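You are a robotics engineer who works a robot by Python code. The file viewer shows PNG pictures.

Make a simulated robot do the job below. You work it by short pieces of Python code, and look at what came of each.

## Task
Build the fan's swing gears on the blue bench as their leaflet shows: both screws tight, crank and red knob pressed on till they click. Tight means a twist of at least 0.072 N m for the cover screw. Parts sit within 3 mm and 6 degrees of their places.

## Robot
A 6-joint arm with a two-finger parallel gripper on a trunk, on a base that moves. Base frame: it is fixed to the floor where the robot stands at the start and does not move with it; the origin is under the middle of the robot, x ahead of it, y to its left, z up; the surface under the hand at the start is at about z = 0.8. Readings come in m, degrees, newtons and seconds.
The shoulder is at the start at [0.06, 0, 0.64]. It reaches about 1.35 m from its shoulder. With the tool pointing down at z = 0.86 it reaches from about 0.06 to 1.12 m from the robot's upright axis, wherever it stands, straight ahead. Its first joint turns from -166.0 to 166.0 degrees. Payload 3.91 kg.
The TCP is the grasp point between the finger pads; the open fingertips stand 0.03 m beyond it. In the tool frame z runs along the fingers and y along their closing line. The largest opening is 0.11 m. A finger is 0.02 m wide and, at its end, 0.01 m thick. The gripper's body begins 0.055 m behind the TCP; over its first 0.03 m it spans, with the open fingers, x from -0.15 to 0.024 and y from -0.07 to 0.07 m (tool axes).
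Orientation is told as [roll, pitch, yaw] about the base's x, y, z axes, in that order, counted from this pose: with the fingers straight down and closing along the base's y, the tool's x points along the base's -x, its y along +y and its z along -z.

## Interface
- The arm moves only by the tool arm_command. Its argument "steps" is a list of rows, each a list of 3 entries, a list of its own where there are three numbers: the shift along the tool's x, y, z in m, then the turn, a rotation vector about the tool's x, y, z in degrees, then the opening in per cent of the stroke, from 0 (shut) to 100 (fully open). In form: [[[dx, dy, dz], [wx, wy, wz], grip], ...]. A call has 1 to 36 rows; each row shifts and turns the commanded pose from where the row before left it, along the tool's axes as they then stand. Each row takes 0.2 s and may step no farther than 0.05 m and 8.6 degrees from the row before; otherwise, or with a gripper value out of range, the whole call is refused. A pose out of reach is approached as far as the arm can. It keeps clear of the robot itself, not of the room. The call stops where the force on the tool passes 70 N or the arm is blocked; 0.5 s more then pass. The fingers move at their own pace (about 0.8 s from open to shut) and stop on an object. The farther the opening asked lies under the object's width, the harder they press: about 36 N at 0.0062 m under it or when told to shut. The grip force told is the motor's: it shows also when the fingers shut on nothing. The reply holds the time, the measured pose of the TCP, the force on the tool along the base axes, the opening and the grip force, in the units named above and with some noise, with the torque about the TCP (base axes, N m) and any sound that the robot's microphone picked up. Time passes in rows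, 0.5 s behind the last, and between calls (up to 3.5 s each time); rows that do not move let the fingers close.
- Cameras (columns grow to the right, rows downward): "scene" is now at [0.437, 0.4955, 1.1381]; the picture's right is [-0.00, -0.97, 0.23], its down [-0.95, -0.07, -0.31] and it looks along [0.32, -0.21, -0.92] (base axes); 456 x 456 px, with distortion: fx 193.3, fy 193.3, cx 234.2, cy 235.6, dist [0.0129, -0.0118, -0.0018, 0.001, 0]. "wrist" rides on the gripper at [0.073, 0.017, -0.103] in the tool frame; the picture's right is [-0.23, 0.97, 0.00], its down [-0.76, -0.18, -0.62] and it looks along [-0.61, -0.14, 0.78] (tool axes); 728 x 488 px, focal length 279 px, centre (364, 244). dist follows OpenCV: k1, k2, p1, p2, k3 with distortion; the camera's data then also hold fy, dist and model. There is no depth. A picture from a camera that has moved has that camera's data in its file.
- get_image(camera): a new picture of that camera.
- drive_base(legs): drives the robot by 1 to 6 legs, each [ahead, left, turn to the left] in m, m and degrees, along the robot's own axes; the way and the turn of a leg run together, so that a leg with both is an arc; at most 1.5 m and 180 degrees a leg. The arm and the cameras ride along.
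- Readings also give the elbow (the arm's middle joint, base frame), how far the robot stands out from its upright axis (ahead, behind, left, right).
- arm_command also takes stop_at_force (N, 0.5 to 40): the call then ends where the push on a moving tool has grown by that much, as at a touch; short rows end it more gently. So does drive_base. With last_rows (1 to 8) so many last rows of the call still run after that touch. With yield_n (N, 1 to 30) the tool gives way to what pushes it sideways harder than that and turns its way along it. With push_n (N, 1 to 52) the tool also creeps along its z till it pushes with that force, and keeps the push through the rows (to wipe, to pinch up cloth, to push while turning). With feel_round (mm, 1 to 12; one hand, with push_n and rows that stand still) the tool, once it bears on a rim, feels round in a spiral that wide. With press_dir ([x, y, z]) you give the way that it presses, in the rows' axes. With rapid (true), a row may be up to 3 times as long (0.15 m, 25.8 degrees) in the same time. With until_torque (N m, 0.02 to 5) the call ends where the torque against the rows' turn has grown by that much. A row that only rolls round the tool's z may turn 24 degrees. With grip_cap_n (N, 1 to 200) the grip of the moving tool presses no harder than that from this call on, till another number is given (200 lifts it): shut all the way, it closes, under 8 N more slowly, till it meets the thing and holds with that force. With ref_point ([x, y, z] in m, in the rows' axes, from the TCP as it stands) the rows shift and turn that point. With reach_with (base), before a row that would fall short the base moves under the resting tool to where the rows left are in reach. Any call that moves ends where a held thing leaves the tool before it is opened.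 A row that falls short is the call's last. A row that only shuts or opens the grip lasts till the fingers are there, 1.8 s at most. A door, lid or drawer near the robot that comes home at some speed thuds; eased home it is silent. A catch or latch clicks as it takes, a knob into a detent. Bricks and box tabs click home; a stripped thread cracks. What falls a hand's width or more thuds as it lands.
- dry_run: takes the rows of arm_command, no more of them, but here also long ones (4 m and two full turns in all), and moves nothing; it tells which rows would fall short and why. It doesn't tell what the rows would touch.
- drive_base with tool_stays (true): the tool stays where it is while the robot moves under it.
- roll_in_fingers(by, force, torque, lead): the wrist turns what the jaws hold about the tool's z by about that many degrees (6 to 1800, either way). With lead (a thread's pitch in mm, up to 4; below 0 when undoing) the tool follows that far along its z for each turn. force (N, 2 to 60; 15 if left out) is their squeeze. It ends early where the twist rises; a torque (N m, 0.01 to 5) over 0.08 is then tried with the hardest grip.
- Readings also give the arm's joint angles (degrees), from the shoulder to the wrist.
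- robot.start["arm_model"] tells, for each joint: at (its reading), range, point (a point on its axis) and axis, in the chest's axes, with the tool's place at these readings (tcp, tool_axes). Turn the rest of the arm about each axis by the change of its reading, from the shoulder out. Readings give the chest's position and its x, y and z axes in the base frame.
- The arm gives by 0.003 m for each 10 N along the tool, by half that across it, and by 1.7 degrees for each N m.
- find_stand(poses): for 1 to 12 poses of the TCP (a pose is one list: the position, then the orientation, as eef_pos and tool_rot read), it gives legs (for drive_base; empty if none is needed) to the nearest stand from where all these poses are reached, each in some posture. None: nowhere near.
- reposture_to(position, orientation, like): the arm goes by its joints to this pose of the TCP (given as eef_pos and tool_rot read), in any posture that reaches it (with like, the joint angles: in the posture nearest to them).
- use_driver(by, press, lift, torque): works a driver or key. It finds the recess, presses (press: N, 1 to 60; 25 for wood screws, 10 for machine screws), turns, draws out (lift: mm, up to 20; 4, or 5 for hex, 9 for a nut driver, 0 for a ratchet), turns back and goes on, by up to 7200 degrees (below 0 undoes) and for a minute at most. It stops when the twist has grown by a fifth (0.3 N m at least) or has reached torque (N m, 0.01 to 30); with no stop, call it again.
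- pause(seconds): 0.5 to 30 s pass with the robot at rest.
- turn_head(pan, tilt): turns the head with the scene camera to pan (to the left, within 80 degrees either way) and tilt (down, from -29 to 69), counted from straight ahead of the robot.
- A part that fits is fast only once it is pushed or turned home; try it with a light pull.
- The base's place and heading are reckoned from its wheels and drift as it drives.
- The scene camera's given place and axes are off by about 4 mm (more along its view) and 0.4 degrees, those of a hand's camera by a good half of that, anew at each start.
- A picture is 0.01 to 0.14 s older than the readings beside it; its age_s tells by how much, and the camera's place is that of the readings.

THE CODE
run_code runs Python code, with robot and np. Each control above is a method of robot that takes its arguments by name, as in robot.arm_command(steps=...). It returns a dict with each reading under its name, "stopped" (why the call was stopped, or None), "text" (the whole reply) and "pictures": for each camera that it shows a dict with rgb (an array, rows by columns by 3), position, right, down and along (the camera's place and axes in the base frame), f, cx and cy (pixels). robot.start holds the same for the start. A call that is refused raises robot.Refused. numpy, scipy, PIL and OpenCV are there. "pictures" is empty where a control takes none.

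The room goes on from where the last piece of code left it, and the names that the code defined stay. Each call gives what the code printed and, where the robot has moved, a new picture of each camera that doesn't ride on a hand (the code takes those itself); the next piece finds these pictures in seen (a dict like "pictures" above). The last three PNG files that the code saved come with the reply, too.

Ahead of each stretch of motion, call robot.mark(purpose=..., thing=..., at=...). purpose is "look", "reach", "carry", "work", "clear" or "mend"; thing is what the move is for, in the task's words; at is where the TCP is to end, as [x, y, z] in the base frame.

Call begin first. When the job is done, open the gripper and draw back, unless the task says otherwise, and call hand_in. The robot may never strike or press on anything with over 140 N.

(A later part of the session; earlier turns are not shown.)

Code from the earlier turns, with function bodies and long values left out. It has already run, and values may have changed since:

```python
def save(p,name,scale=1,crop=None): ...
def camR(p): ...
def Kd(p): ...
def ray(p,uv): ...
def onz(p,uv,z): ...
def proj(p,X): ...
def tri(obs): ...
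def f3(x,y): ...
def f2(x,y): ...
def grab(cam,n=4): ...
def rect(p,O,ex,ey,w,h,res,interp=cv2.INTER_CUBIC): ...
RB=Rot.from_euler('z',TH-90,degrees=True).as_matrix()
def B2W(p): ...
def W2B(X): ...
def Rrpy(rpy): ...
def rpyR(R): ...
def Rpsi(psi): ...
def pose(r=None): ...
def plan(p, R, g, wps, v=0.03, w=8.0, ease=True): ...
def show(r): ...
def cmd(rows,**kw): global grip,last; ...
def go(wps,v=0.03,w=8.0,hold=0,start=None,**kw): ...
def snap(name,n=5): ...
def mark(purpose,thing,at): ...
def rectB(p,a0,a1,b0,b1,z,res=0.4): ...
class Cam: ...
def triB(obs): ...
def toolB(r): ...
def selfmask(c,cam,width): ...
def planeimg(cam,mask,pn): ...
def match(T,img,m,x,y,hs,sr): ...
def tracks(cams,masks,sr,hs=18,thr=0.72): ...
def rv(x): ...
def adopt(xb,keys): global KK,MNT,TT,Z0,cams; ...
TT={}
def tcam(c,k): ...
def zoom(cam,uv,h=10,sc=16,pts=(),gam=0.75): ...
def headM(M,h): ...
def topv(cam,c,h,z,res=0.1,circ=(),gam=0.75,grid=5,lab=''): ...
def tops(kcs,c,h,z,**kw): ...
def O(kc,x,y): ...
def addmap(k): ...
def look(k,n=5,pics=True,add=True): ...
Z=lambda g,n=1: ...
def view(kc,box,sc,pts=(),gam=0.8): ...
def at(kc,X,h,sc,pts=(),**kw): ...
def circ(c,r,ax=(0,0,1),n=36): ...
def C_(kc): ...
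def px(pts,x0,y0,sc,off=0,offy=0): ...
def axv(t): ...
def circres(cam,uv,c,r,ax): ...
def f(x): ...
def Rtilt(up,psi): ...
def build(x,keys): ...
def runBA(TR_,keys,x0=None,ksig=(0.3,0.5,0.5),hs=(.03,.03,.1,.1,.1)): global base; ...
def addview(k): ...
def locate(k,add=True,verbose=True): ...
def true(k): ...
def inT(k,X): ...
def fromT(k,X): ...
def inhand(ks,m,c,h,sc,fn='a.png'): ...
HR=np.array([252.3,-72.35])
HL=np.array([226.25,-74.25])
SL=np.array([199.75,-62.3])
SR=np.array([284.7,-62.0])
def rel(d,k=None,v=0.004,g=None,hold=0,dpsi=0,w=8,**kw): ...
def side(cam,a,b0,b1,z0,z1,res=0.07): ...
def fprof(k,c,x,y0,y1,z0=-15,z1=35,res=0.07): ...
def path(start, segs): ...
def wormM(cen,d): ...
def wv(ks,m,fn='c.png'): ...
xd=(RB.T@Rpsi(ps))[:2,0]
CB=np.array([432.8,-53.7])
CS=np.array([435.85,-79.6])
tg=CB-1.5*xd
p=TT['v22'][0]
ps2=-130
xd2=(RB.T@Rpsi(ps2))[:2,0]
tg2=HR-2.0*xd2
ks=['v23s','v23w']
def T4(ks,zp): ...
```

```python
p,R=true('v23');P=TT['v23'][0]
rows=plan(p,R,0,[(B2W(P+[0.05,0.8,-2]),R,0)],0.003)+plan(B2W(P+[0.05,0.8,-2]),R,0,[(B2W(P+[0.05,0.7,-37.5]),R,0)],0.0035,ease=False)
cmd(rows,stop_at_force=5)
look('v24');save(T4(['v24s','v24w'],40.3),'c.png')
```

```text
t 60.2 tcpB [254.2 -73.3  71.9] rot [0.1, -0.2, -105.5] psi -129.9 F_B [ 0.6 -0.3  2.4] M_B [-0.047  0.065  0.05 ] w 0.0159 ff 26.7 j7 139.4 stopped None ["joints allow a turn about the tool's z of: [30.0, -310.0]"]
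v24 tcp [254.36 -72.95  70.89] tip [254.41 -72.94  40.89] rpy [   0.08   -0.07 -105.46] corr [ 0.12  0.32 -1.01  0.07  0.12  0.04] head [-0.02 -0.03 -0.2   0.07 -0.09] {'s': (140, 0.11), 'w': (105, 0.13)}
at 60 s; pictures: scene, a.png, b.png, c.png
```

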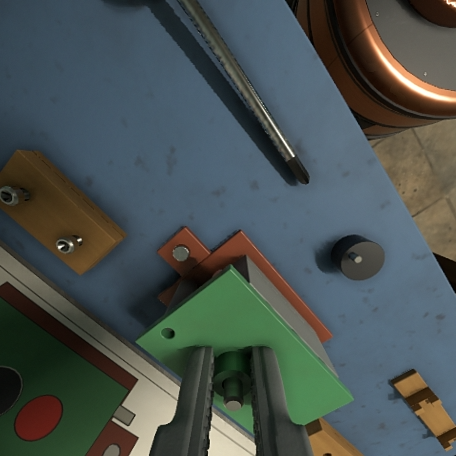

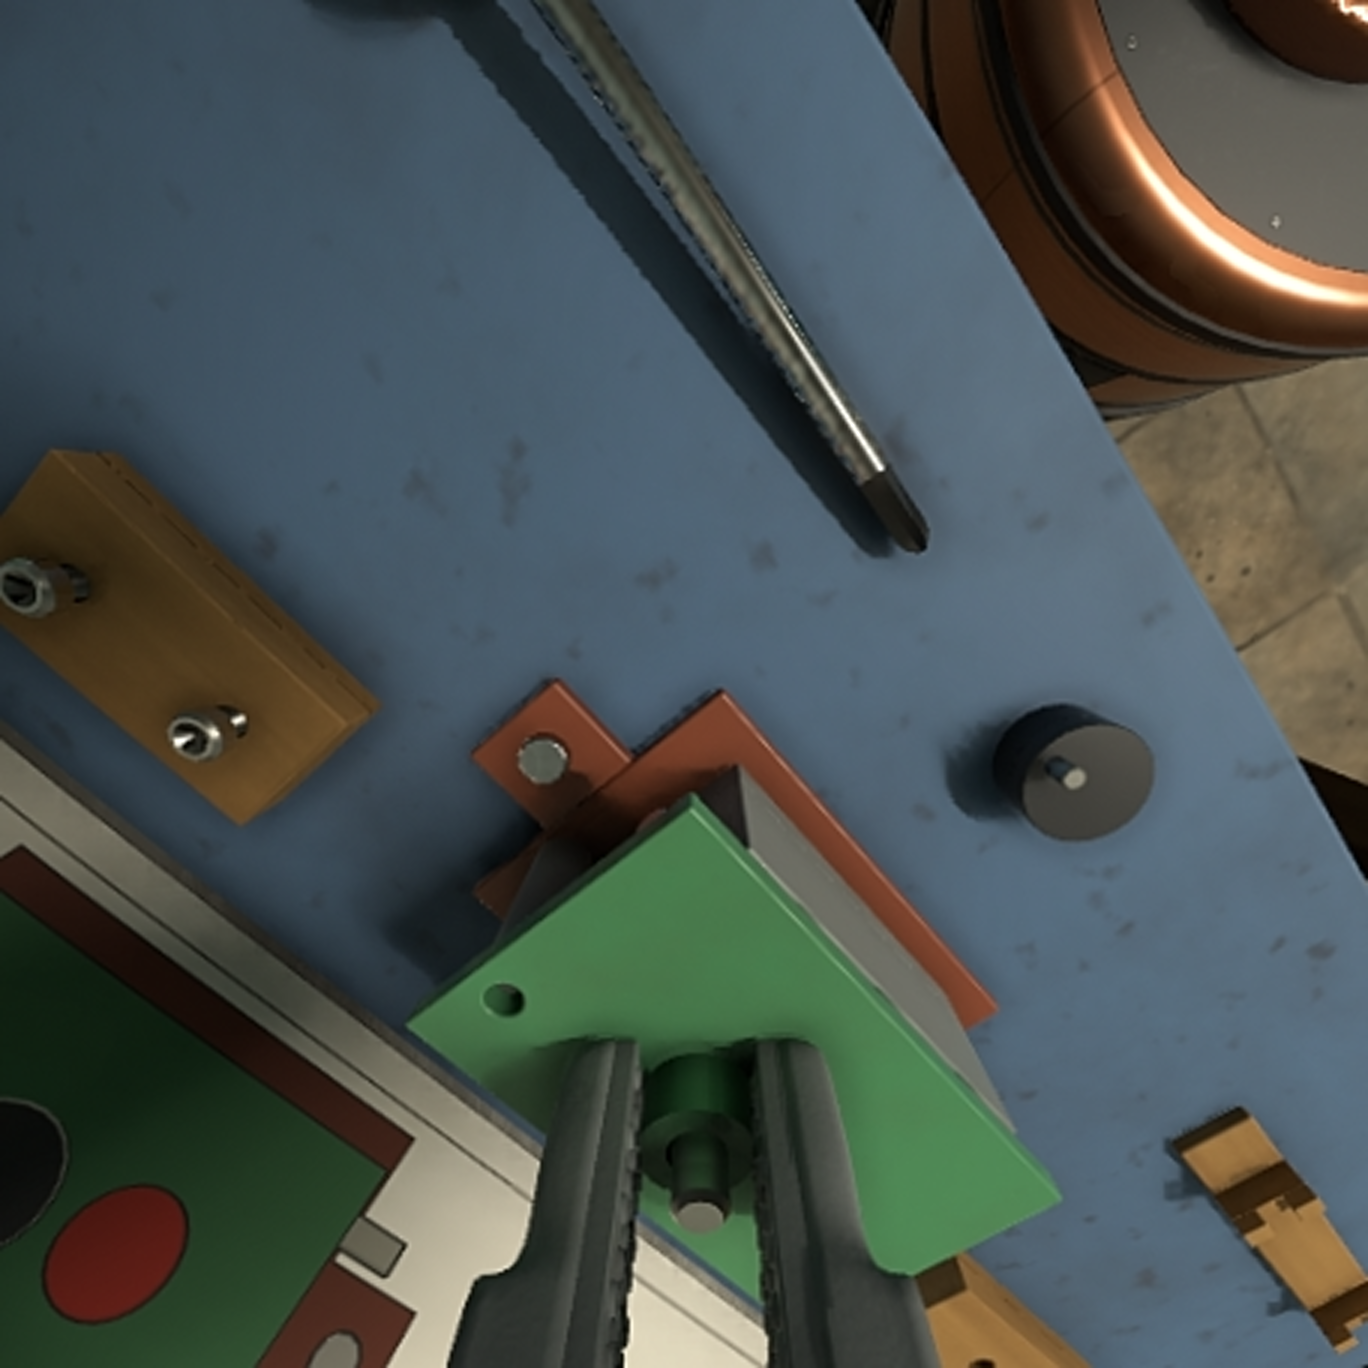

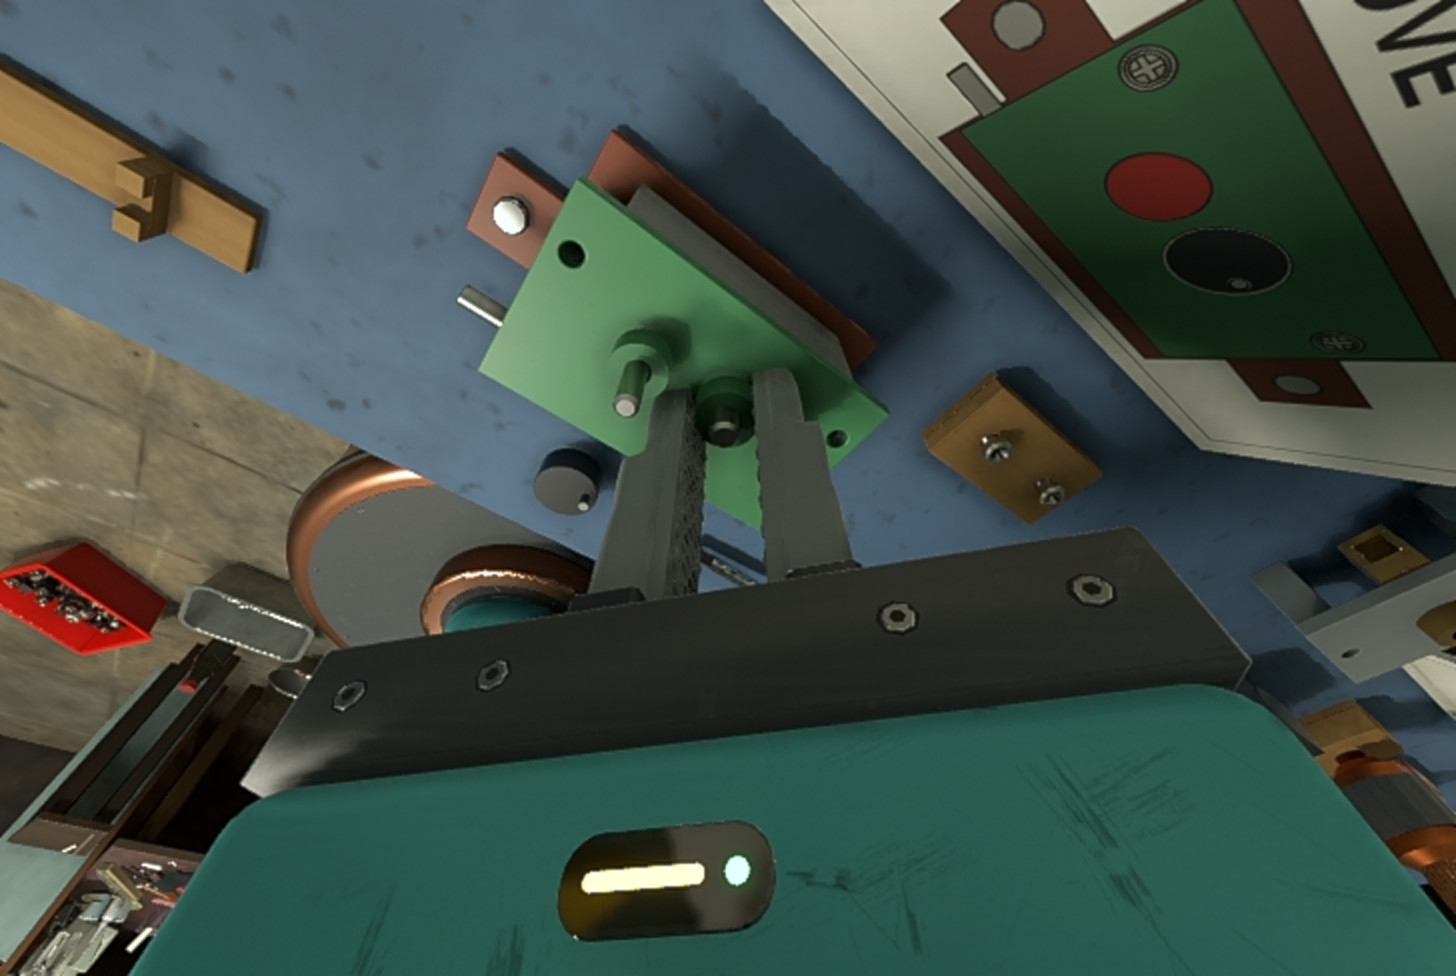

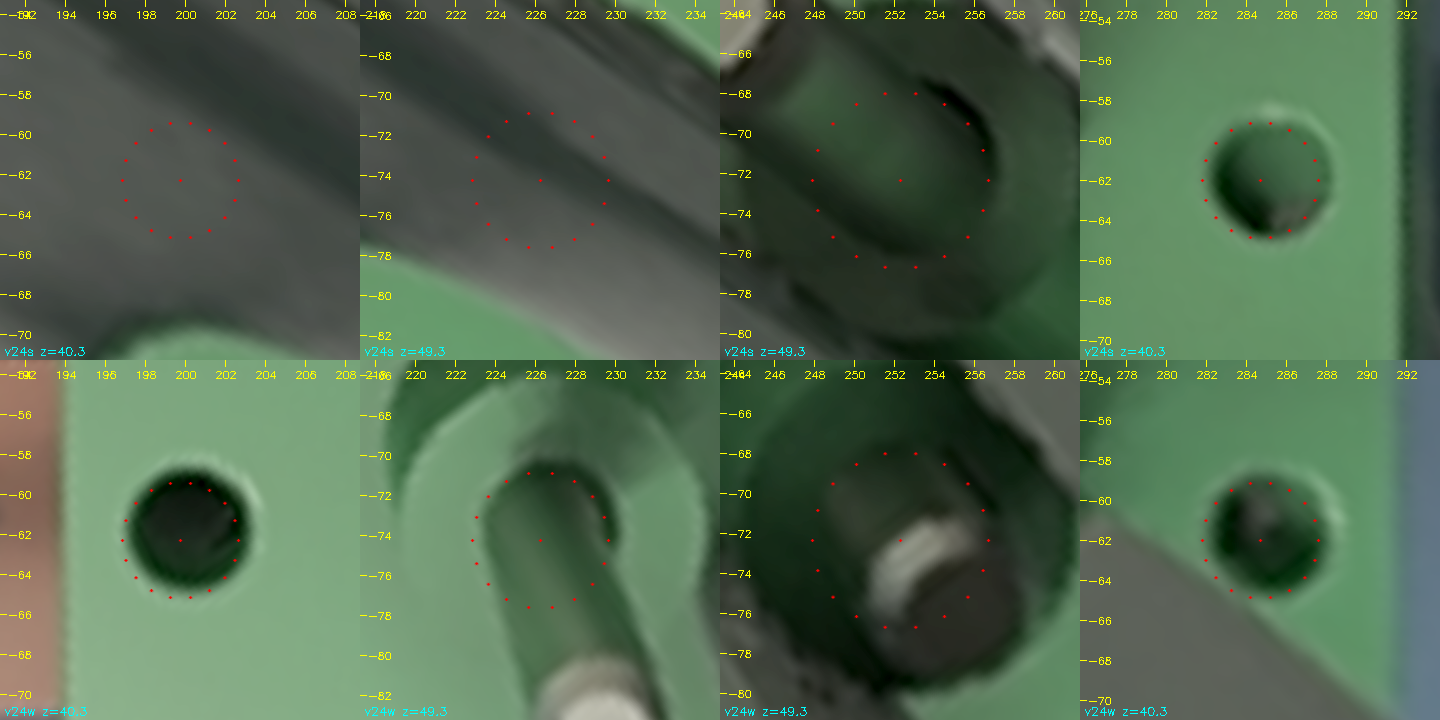

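```python
rel([-0.4,-0.8,0.5],'v24',hold=1)
look('v25',pics=False,add=False);save(T4(['v25s','v25w'],40.0),'c.png')
def screwM(c,zt,rh=4.2,hh=5,rs=2.2,L=12,ax=(0,0,1)):
    ax=np.array(ax,float);T=np.array([*c,zt])
    return [np.vstack([circ(T,rh-0.9,ax,20)]),np.vstack([circ(T-ax*1,rh,ax,24),circ(T-ax*hh,rh,ax,24)]),circ(T-ax*(hh+L),rs,ax,12)]
S1=np.array([346.3,-40.6]);S2=np.array([378.4,-40.55])
save(np.vstack([np.hstack([at(k,(*S,16),18,8,screwM(S,20,L=4)) for k in ['v21s','v22s','v21w','v24s','v19s']]) for S in (S1,S2)]),'a.png')
```

```text
t 60.7 tcpB [254.2 -73.5  71.9] rot [0.1, -0.2, -105.5] psi -129.9 F_B [0.3 0.9 3.2] M_B [-0.053 -0.02   0.06 ] w 0.0159 ff 27.1 j7 139.4 stopped None ["joints allow a turn about the tool's z of: [30.0, -310.0]"]
v25 tcp [254.24 -73.18  70.84] tip [254.3  -73.2   40.84] rpy [   0.03   -0.1  -105.47] corr [ 0.09  0.28 -1.06  0.01  0.12  0.03] head [-0.02 -0.03 -0.19  0.08 -0.08] {'s': (147, 0.1), 'w': (104, 0.13)}
at 61 s; pictures: scene, c.png, a.png
```

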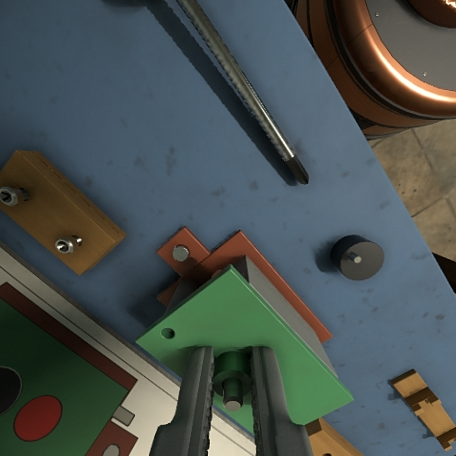

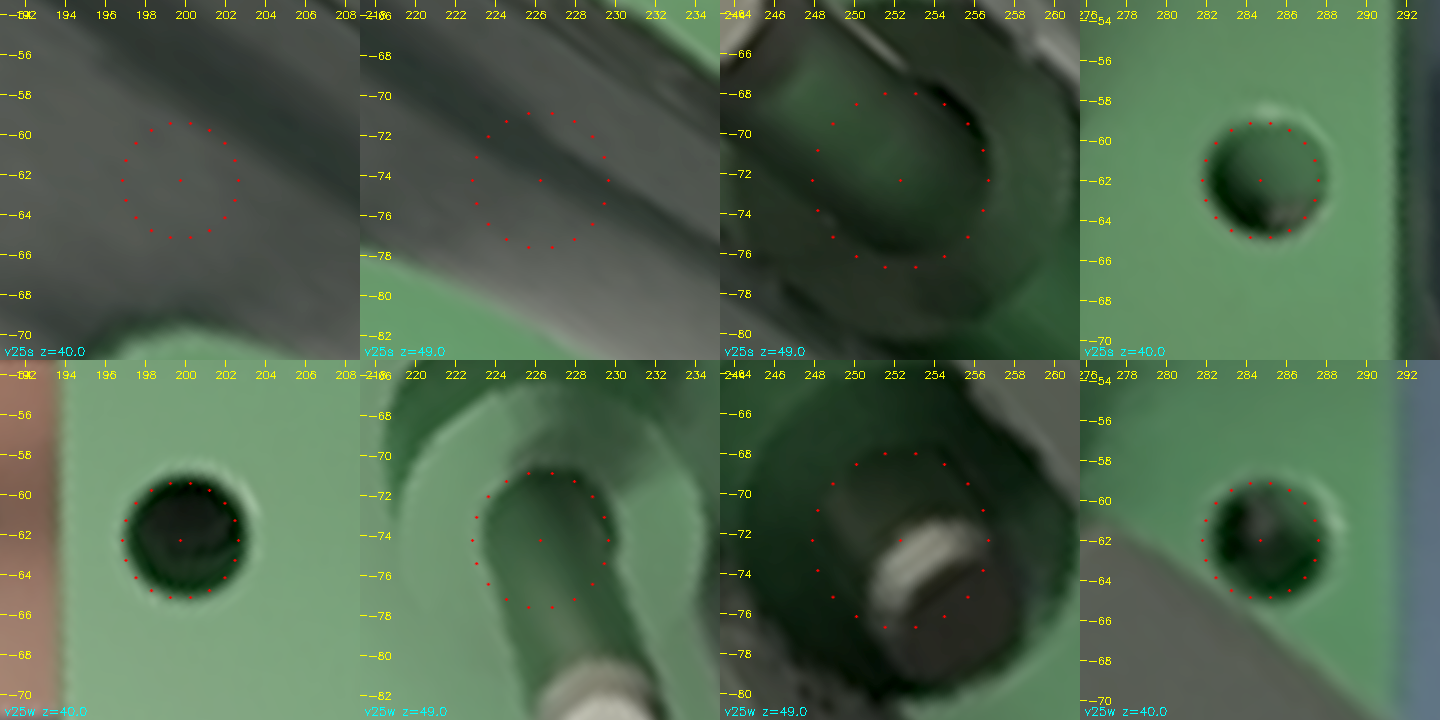

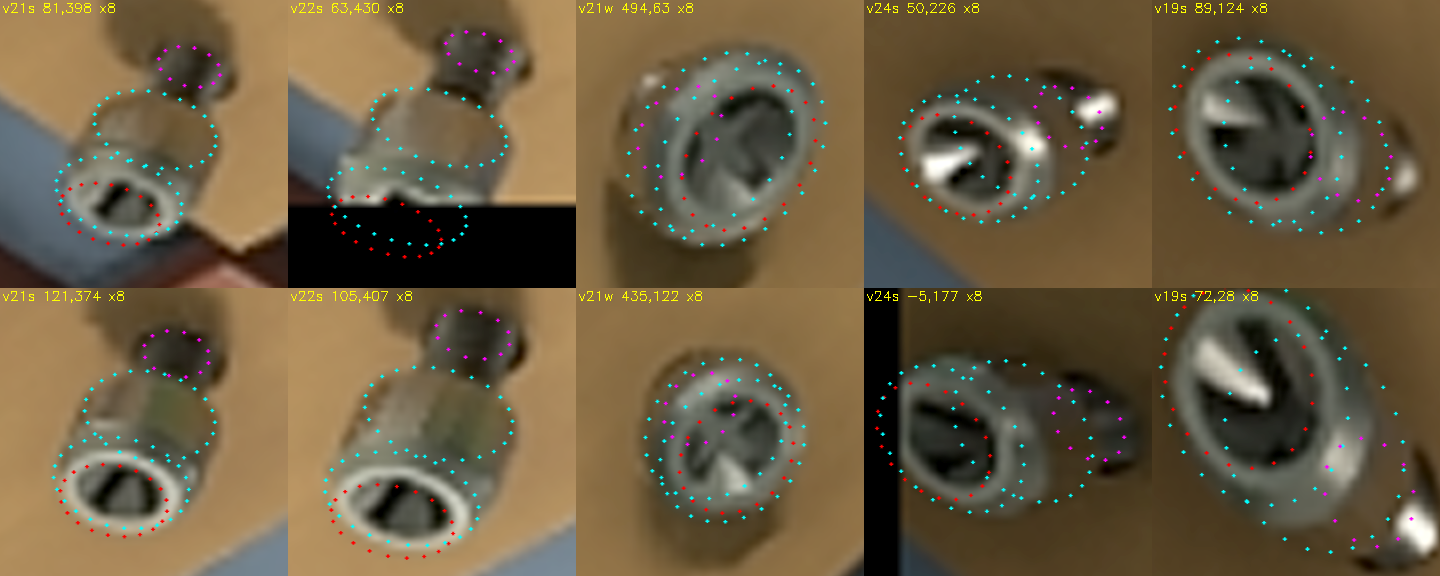

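```python
mark('clear','green cover',[254.2,-73.3,100])
cmd(Z(20,2))
mark('reach','cover screw',[*S1,45.3])
cmd(path(true('v25'),[([([254.2,-73.3,97],-130,20),([275,-66,103],-122,19),([335,-44,80],-94,14),([*S1,66],-90,14),([*S1,54],-90,14)],0.018),('grip',14,1)]))
look('v26',pics=False)
save(np.hstack([at(k,(*S,16),18,10,screwM(S,19.5,L=4)) for S in (S1,S2) for k in ['v26s','v26w']]),'a.png')
save(T4(['v26w'],40.0),'c.png')
```

```text
t 61.7 tcpB [254.3 -74.3  70.7] rot [0.1, -0.2, -105.5] psi -129.9 F_B [ 0.5 -0.2  3.6] M_B [ 0.058  0.007 -0.04 ] w 0.022 ff 0.6 j7 139.5 stopped None ['mean force: [-0.15, -0.37, 3.47]', "joints allow a turn about the tool's z of: [30.0, -310.0]"]
t 64.2 tcpB [345.5 -41.3  53.4] rot [0.1, -0.2, -65.6] psi -90.0 F_B [-0.3 -0.1  0. ] M_B [-0.014  0.017 -0.03 ] w 0.0159 ff 0.0 j7 91.4 stopped None ["joints allow a turn about the tool's z of: [80.0, -260.0]"]
v26 tcp [345.06 -41.74  53.92] tip [345.1  -41.67  23.92] rpy [  0.14  -0.09 -65.59] corr [-0.44 -0.43  0.52  0.04  0.11  0.01] head [ 0.   -0.01 -0.06 -0.   -0.02] {'s': (66, 0.12), 'w': (47, 0.09)}
at 64 s; pictures: scene, a.png, c.png
```

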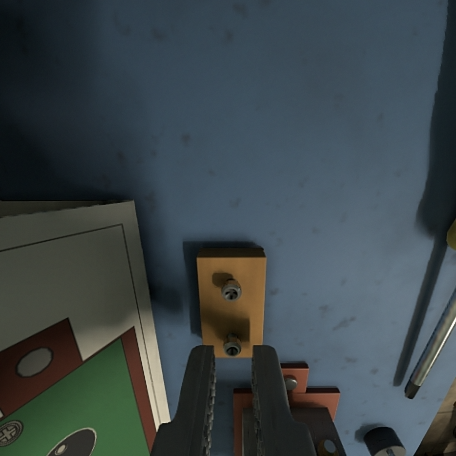

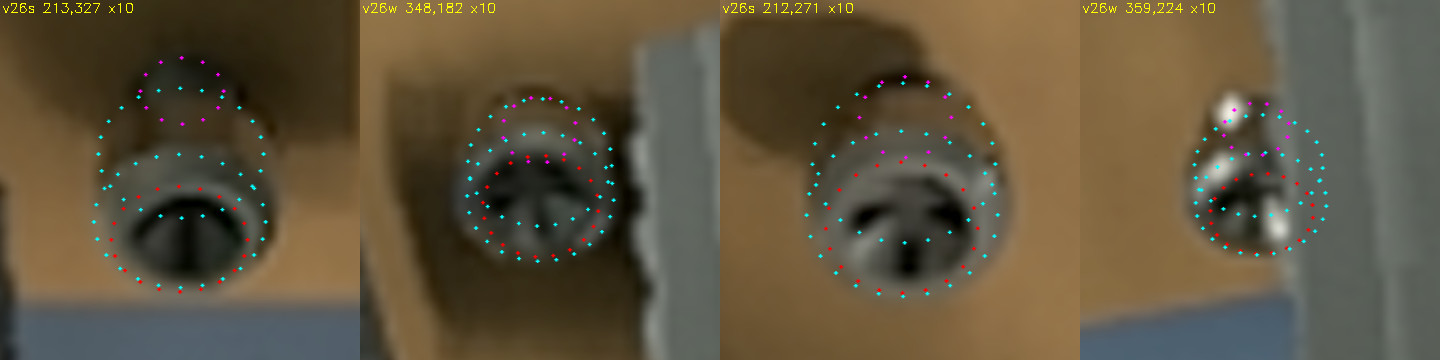

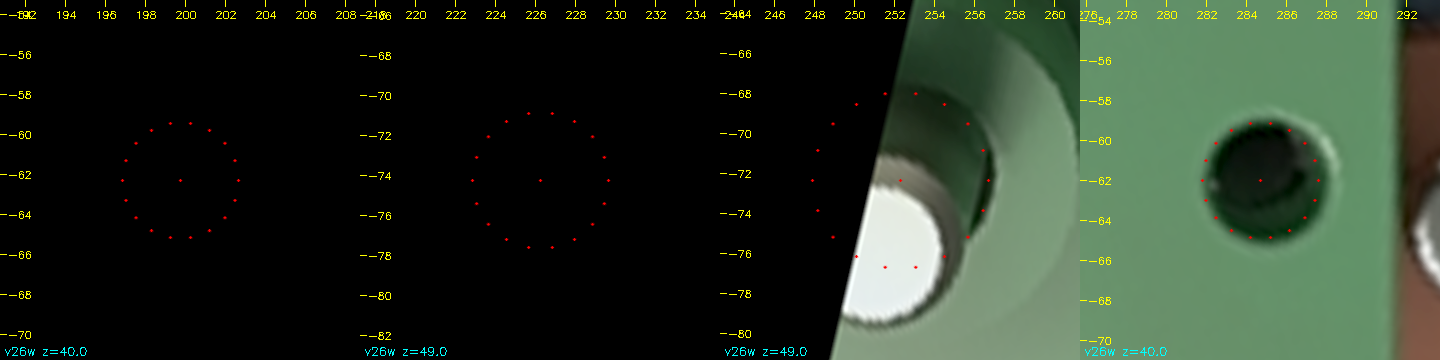

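```python
S1=np.array([346.4,-41.0]);S2=np.array([378.35,-40.85])
rel([0.9,0.3,-8.6],'v26',v=0.003,stop_at_force=3,hold=1)
look('v27',pics=False);print(inT('v27',[*S1,19.3]))
save(np.hstack([at(k,(*S,16),18,12,screwM(S,19.3,rh=4.3,L=4)) for S in (S1,) for k in ['v27s','v27w']]),'a.png')
```

```text
t 65.2 tcpB [347.  -40.7  44.9] rot [0.1, -0.2, -65.6] psi -90.0 F_B [ 0.1 -0.4  1. ] M_B [ 0.022  0.001 -0.02 ] w 0.0159 ff 0.0 j7 91.4 stopped None ["joints allow a turn about the tool's z of: [80.0, -260.0]"]
v27 tcp [346.31 -40.84  44.66] tip [346.43 -40.77  14.66] rpy [  0.13  -0.24 -65.62] corr [-0.68 -0.17 -0.24  0.03 -0.04 -0.02] head [ 0.01 -0.01 -0.05 -0.01 -0.  ] {'s': (79, 0.11), 'w': (47, 0.11)}
[ 0.0138 -0.2175 25.3595]
at 65 s; pictures: scene, a.png
```

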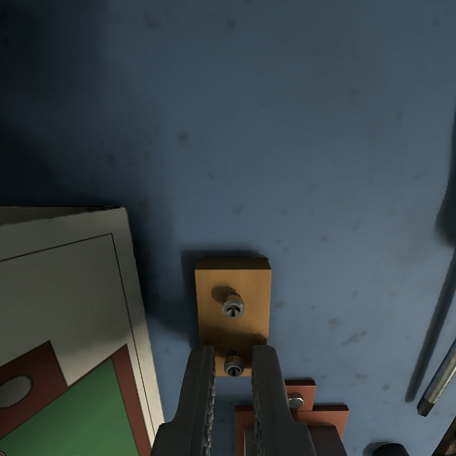

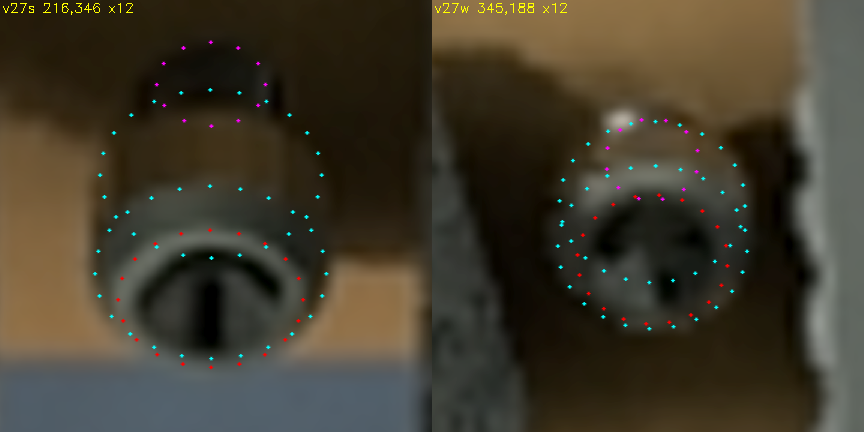

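```python
cmd(Z(0,2),grip_cap_n=20)
mark('carry','cover screw',[*SR,77])
P=TT['v27'][0]
cmd(path(true('v27'),[([(P+[0,0,18],-90,0),(P+[-12,-4,42],-85,0),([SR[0]+10,SR[1]+3,96],-69,0),([*SR,92],-66,0),([*SR,87],-66,0)],0.012),('grip',0,1)]))
look('v28',pics=False)
def sv(ks,fn='a.png',m=None,extra=(),c=(0,0,35),h=(20,30),sc=9):
    m=m or screwM((0,0),25.4,rh=4.3,L=12,ax=(0,0,-1))
    save(np.hstack([at(k+cc,fromT(k,c),h,sc,[fromT(k,P) for P in m]+list(extra),gam=0.6) for k in ks for cc in 'sw']),fn)
sv(['v28'],extra=[circ((*SR,40),2.9,n=16)],sc=14)
```

```text
t 66.4 tcpB [347.5 -40.3  45. ] rot [0.0, 0.2, -65.6] psi -90.0 F_B [0.8 1.5 0. ] M_B [-0.005  0.013  0.03 ] w 0.0077 ff 26.2 j7 91.0 stopped None ['mean force: [0.11, 0.08, 0.28]', "joints allow a turn about the tool's z of: [80.0, -260.0]"]
t 68.9 tcpB [286.  -61.9  86.6] rot [0.2, 0.3, -41.7] psi -66.1 F_B [-0.7 -0.1 -0.3] M_B [ 0.031 -0.003  0.   ] w 0.0077 ff 26.6 j7 72.6 stopped None ["joints allow a turn about the tool's z of: [100.0, -240.0]"]
v28 tcp [285.77 -61.92  87.08] tip [285.6  -61.91  57.08] rpy [  0.15   0.29 -41.82] corr [-0.21 -0.06  0.48 -0.04 -0.03 -0.12] head [0.01 0.01 0.04 0.   0.05] {'s': (109, 0.11), 'w': (55, 0.11)}
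at 69 s; pictures: scene, a.png
```

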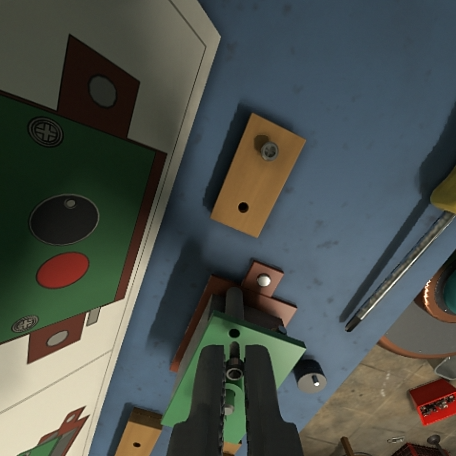

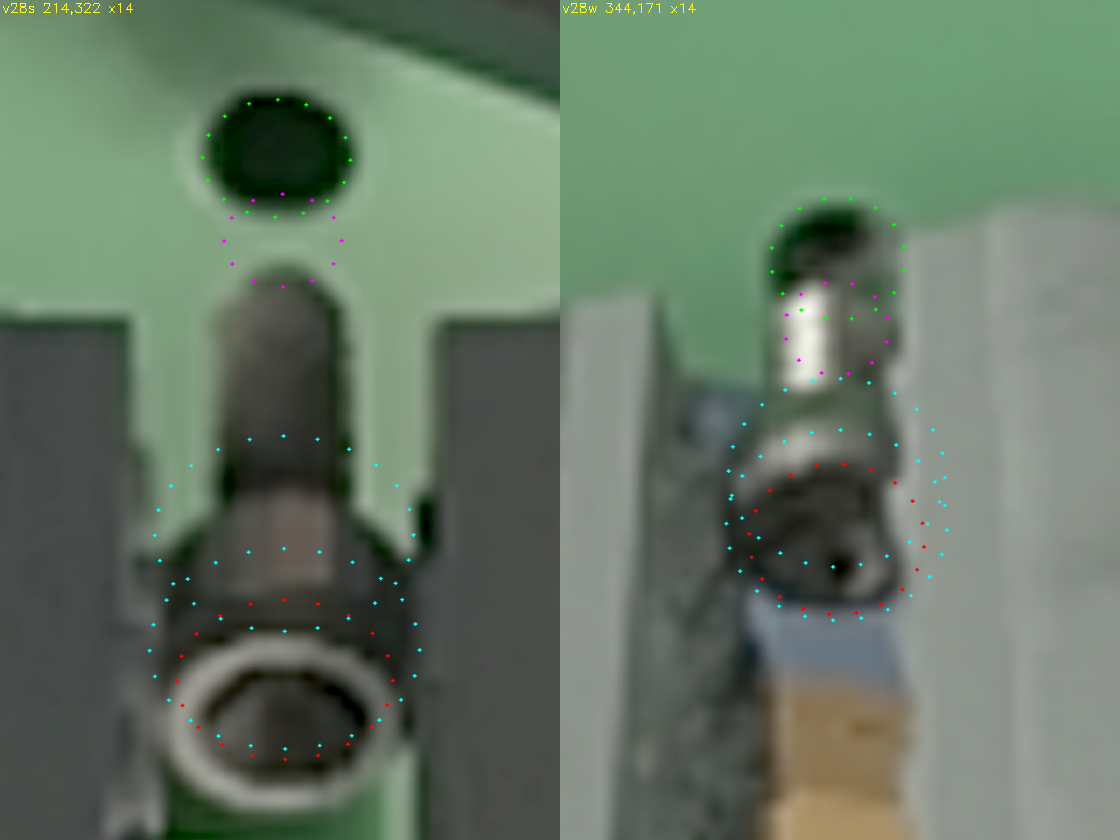

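```python
T_=triB([(C_('v28s'),px((284,724),214,322,14)),(C_('v28w'),px((830,533),344,171,14,560))]);print(T_,inT('v28',T_[0]))
h=inT('v28',T_[0])
def screwM2(T,ax,L=11.5,rh=4.25,hh=4.6,rs=2.4):
    ax=np.array(ax,float);ax/=np.linalg.norm(ax);T=np.array(T,float)
    return [circ(T,3.6,ax,20),np.vstack([circ(T+ax*hh,rh,ax,24)]),np.vstack([circ(T+ax*(hh+L-1),rs,ax,14),circ(T+ax*(hh+L),rs-0.9,ax,10)])]
ims=[]
for t in (0,0.06):
    m=screwM2(h,(t,0,1),L=10.5)
    ims+= [at('v28'+cc,fromT('v28',(0,0,34)),(13,28),14,[fromT('v28',P) for P in m],gam=0.6) for cc in 'sw']
save(np.hstack(ims),'a.png')
save(np.hstack([at('v28'+cc,fromT('v28',(0,0,34)),(16,28),18,gam=0.7) for cc in 'sw']),'b.png')
```

```text
(array([284.88, -62.27,  62.48]), [(0.1, 0.0), (0.1, -0.0)]) [ 0.8304 -0.0228 24.6033]
at 69 s; pictures: a.png, b.png
```

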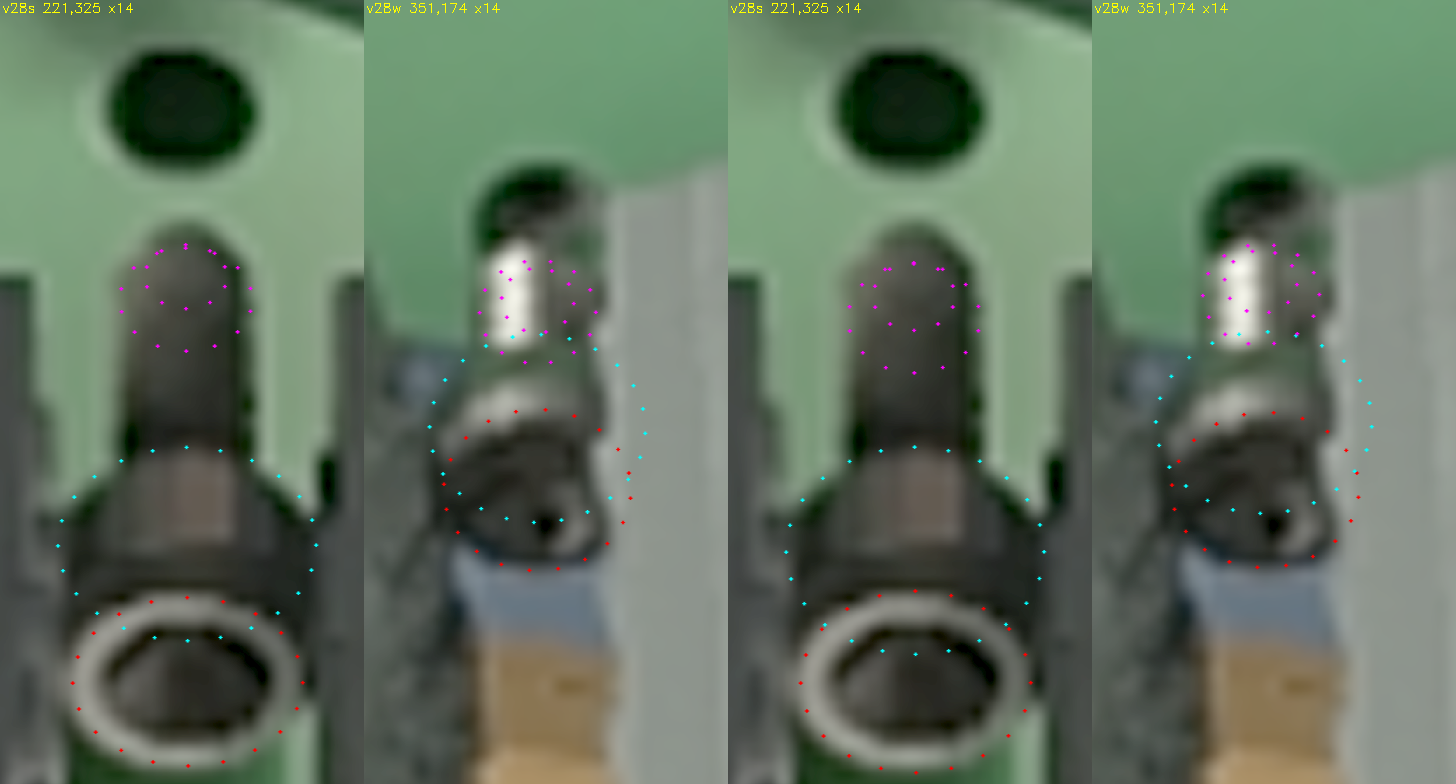

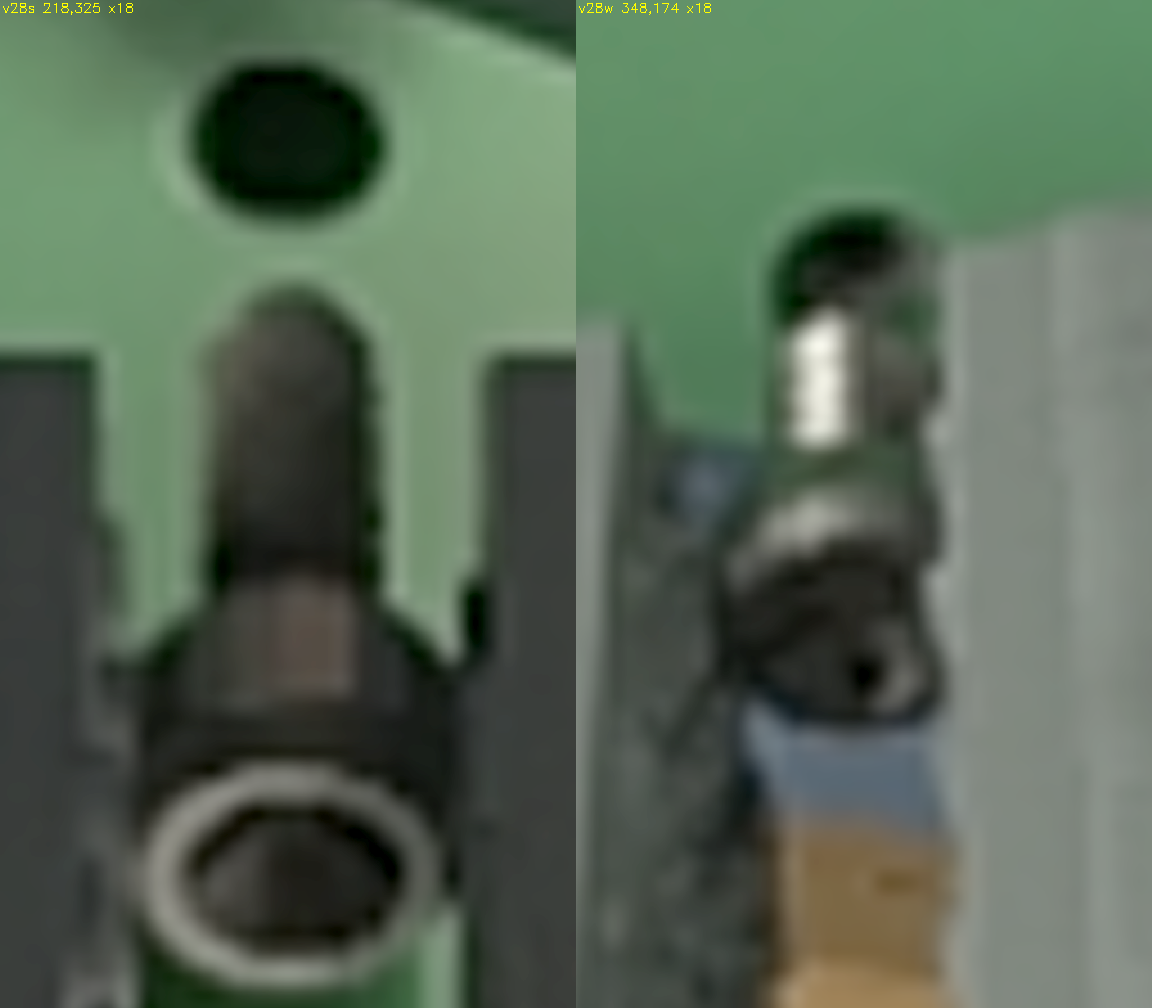

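```python
rel([0.3,0.2,-14],'v28',v=0.002,stop_at_force=3)
look('v29',pics=False)
mS1=screwM2(h,(0,0,1),L=12)
sv(['v28','v29'],m=mS1,extra=[circ((*SR,40),2.9,n=16)]);print(fromT('v29',[h,h+[0,0,16.6]]))
```

```text
t 71.5 tcpB [286.  -62.5  72. ] rot [0.2, 0.3, -41.7] psi -66.1 F_B [ 0.2 -0.4 -1.2] M_B [-0.012 -0.027 -0.02 ] w 0.0077 ff 25.7 j7 72.6 stopped stopped in row 8: the force on the tool changed by as much as was asked; the commanded pose now lies on the row's line, as far along as the tool got ["joints allow a turn about the tool's z of: [100.0, -240.0]", "stopped in row 8: the force on the tool changed by as much as was asked; the commanded pose now lies on the row's line, as far along as the tool got"]
v29 tcp [285.6  -61.8   72.19] tip [285.42 -61.78  42.19] rpy [  0.19   0.3  -41.82] corr [-0.41  0.73  0.19 -0.01 -0.   -0.12] head [ 0.02  0.01  0.04 -0.02  0.01] {'s': (98, 0.12), 'w': (45, 0.09)}
[[284.6989 -62.1383  47.5924]
 [284.5962 -62.1244  30.9928]]
at 72 s; pictures: scene, a.png
```

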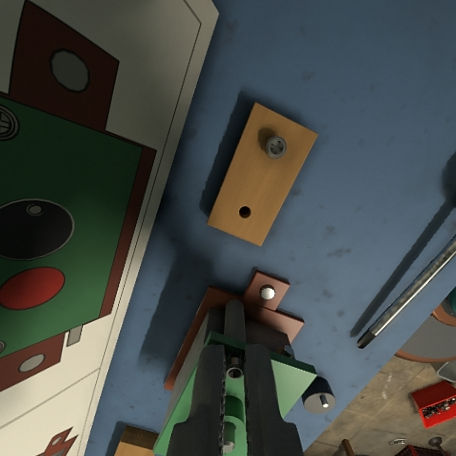

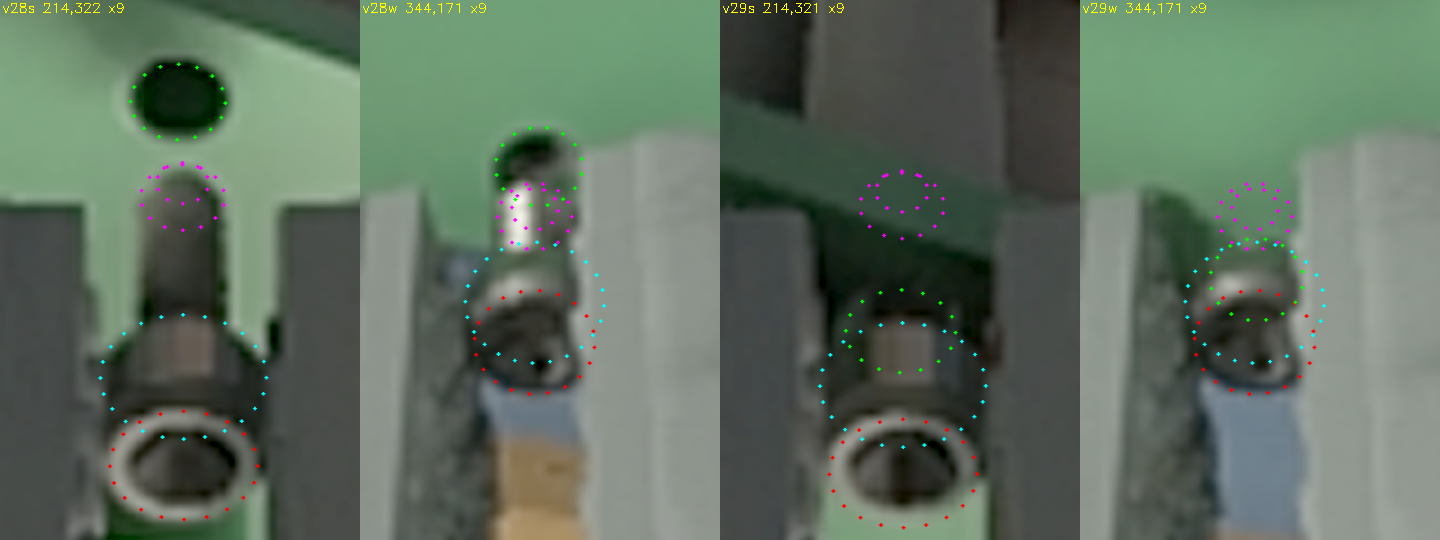

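```python
mark('work','cover screw',[*SR,71])
cmd([[[0,0,0.00004],[0,0,18],0]]*5,ref_point=[0.00083,0,0.027],until_torque=0.09)
look('v30',pics=False,add=False)
sv(['v29','v30'],m=mS1,extra=[circ((*SR,40),2.9,n=16)])
```

```text
t 73.2 tcpB [284.6 -63.9  72.4] rot [0.0, 0.1, -131.7] psi -156.1 F_B [ 0.5  0.9 -2.1] M_B [ 0.059 -0.016 -0.01 ] w 0.0077 ff 26.1 j7 162.7 stopped None ["joints allow a turn about the tool's z of: [10.0, -330.0]"]
v30 tcp [285.14 -62.83  72.01] tip [285.11 -62.75  42.01] rpy [   0.01    0.16 -131.59] corr [ 0.51  1.06 -0.39  0.06  0.02  0.11] head [-0.03 -0.05 -0.18  0.18 -0.04] {'s': (85, 0.15), 'w': (199, 0.1)}
at 73 s; pictures: scene, a.png
```

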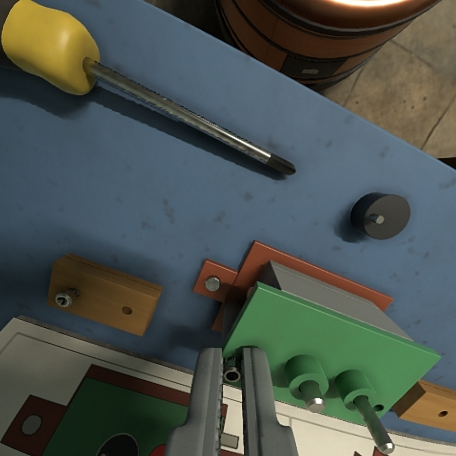

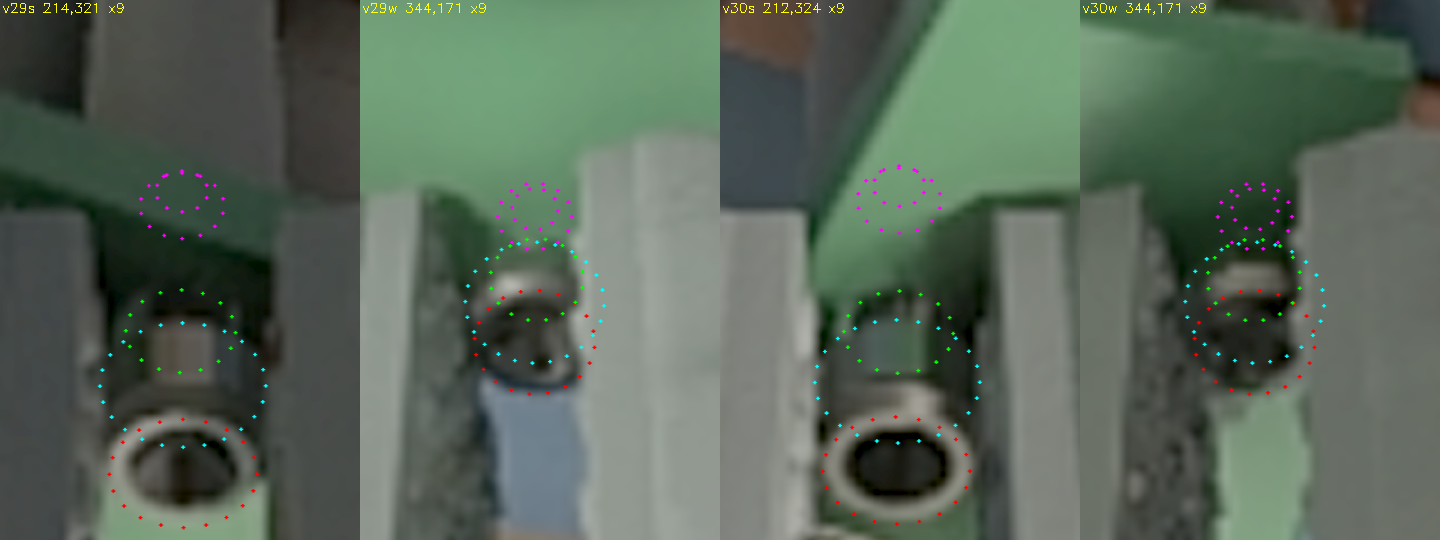

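```python
d=inT('v30',[*SR,42.2])-[0,0,30];print(d)
rows=Z(14,1)+[[(d/1000).tolist(),[0,0,-6],14]]+[[[0,0,0],[0,0,-21],14]]*4
cmd(rows)
look('v31',pics=False,add=False)
def scv(k,S,zt,fn='a.png'):
    m=screwM2((*S,zt),(0,0,-1),L=2)[:2]
    save(np.hstack([at(k+cc,(*S,44),(18,20),14,m,gam=0.6) for cc in 'sw']),fn)
scv('v31',SR,46.9)
```

```text
[ 0.8556 -0.0646 -0.1906]
t 75.3 tcpB [286.4 -62.6  71. ] rot [0.0, 0.3, -41.7] psi -66.1 F_B [ 0.  -0.1  0.2] M_B [ 0.031 -0.003  0.03 ] w 0.015 ff 0.1 j7 72.6 stopped None ["joints allow a turn about the tool's z of: [100.0, -240.0]"]
v31 tcp [284.59 -62.67  71.89] tip [284.45 -62.67  41.89] rpy [  0.1    0.24 -41.95] corr [-1.82 -0.06  0.89  0.12 -0.01 -0.26] head [ 0.01  0.01  0.04 -0.    0.  ] {'s': (96, 0.12), 'w': (41, 0.1)}
at 75 s; pictures: scene, a.png
```

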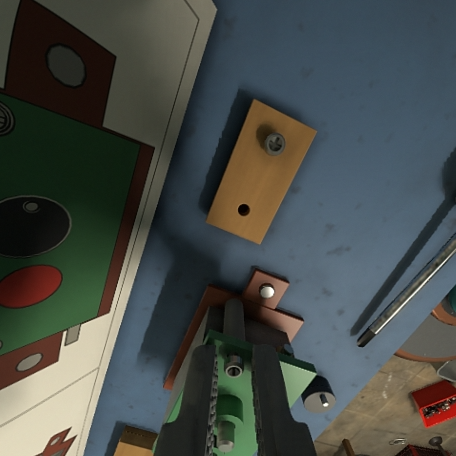

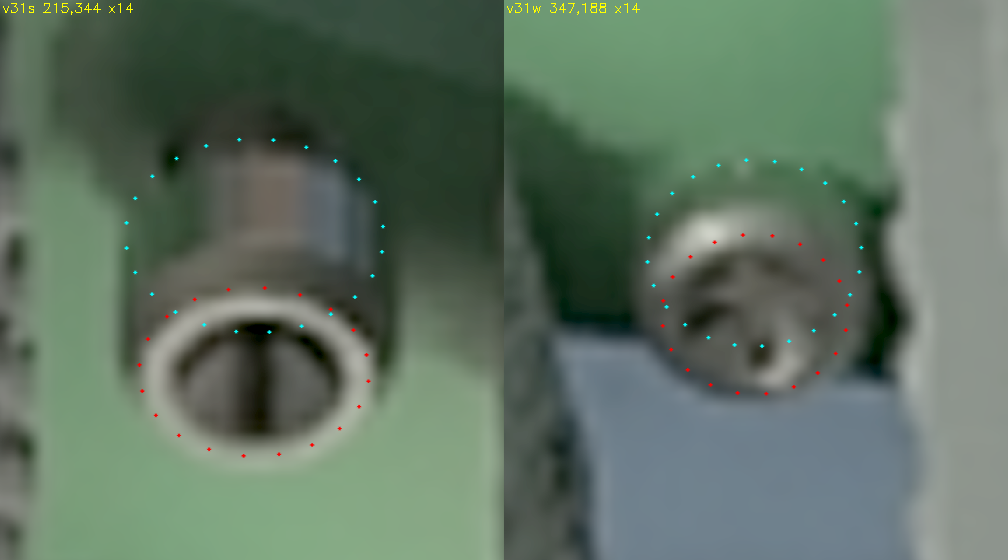

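```python
cmd([[(inT('v31',[*SR,41.9])-[0,0,30]).__mul__(0.0006).tolist(),[0,0,0],14]],grip_cap_n=200)
last=robot.roll_in_fingers(by=1500,force=15,torque=0.12,lead=0.3); print(last['text']); show(last); grip=last['width']/0.11*100
look('v32',pics=False,add=False); scv('v32',SR,44.6)
```

```text
t 75.5 tcpB [286.4 -62.7  71.4] rot [0.0, 0.3, -41.8] psi -66.2 F_B [0.3 0.7 1.3] M_B [0.008 0.018 0.03 ] w 0.015 ff 0.2 j7 72.6 stopped None ["joints allow a turn about the tool's z of: [100.0, -240.0]"]
time_s: 147.6
eef_pos: [0.618, 0.3333, 0.8714]
tool_rot: [0.1, 0.1, -1.5]
force: [0.1, -0.2, 0.2]
mean force: [-0.28, 0.12, 0.2]
moment: [-0.01, 0.03, 0.02]
width: 0.0156
finger_force: 0.0
joint angles: [-31.0, 6.8, 0.0, 103.1, 0.1, 70.0, 32.4]
elbow: [0.16, 0.0586, 1.2239]
robot x, y, heading: [0.0041, 0.0012, -0.1]
stands out: [0.734, 0.305, 0.4, 0.305]
chest position: [0.0628, 0.0019, 0.6393]
chest axes: [[1.0, 0.0, -0.0032], [0.0, 1.0, -0.0014], [0.0032, 0.0014, 1.0]]
head pan, tilt: [0.0, 18.0]
fingers rolled: 1450.0
strokes: 11
stopped: the twist at the wrist rose to the torque asked for
t 147.6 tcpB [286.8 -62.2  71.4] rot [0.1, 0.1, -1.5] psi -25.9 F_B [0.2 0.  0.2] M_B [-0.031  0.003  0.02 ] w 0.0156 ff 0.0 j7 32.4 stopped the twist at the wrist rose to the torque asked for ['mean force: [-0.28, 0.12, 0.2]', 'fingers rolled: 1450.0', 'strokes: 11', 'stopped: the twist at the wrist rose to the torque asked for']
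v32 tcp [285.05 -61.91  72.44] tip [285.   -61.9   42.44] rpy [ 0.1   0.04 -1.45] corr [-1.75  0.33  1.04  0.06 -0.03  0.05] head [0.   0.05 0.2  0.03 0.04] {'s': (92, 0.11), 'w': (155, 0.11)}
at 148 s; pictures: scene, a.png
```

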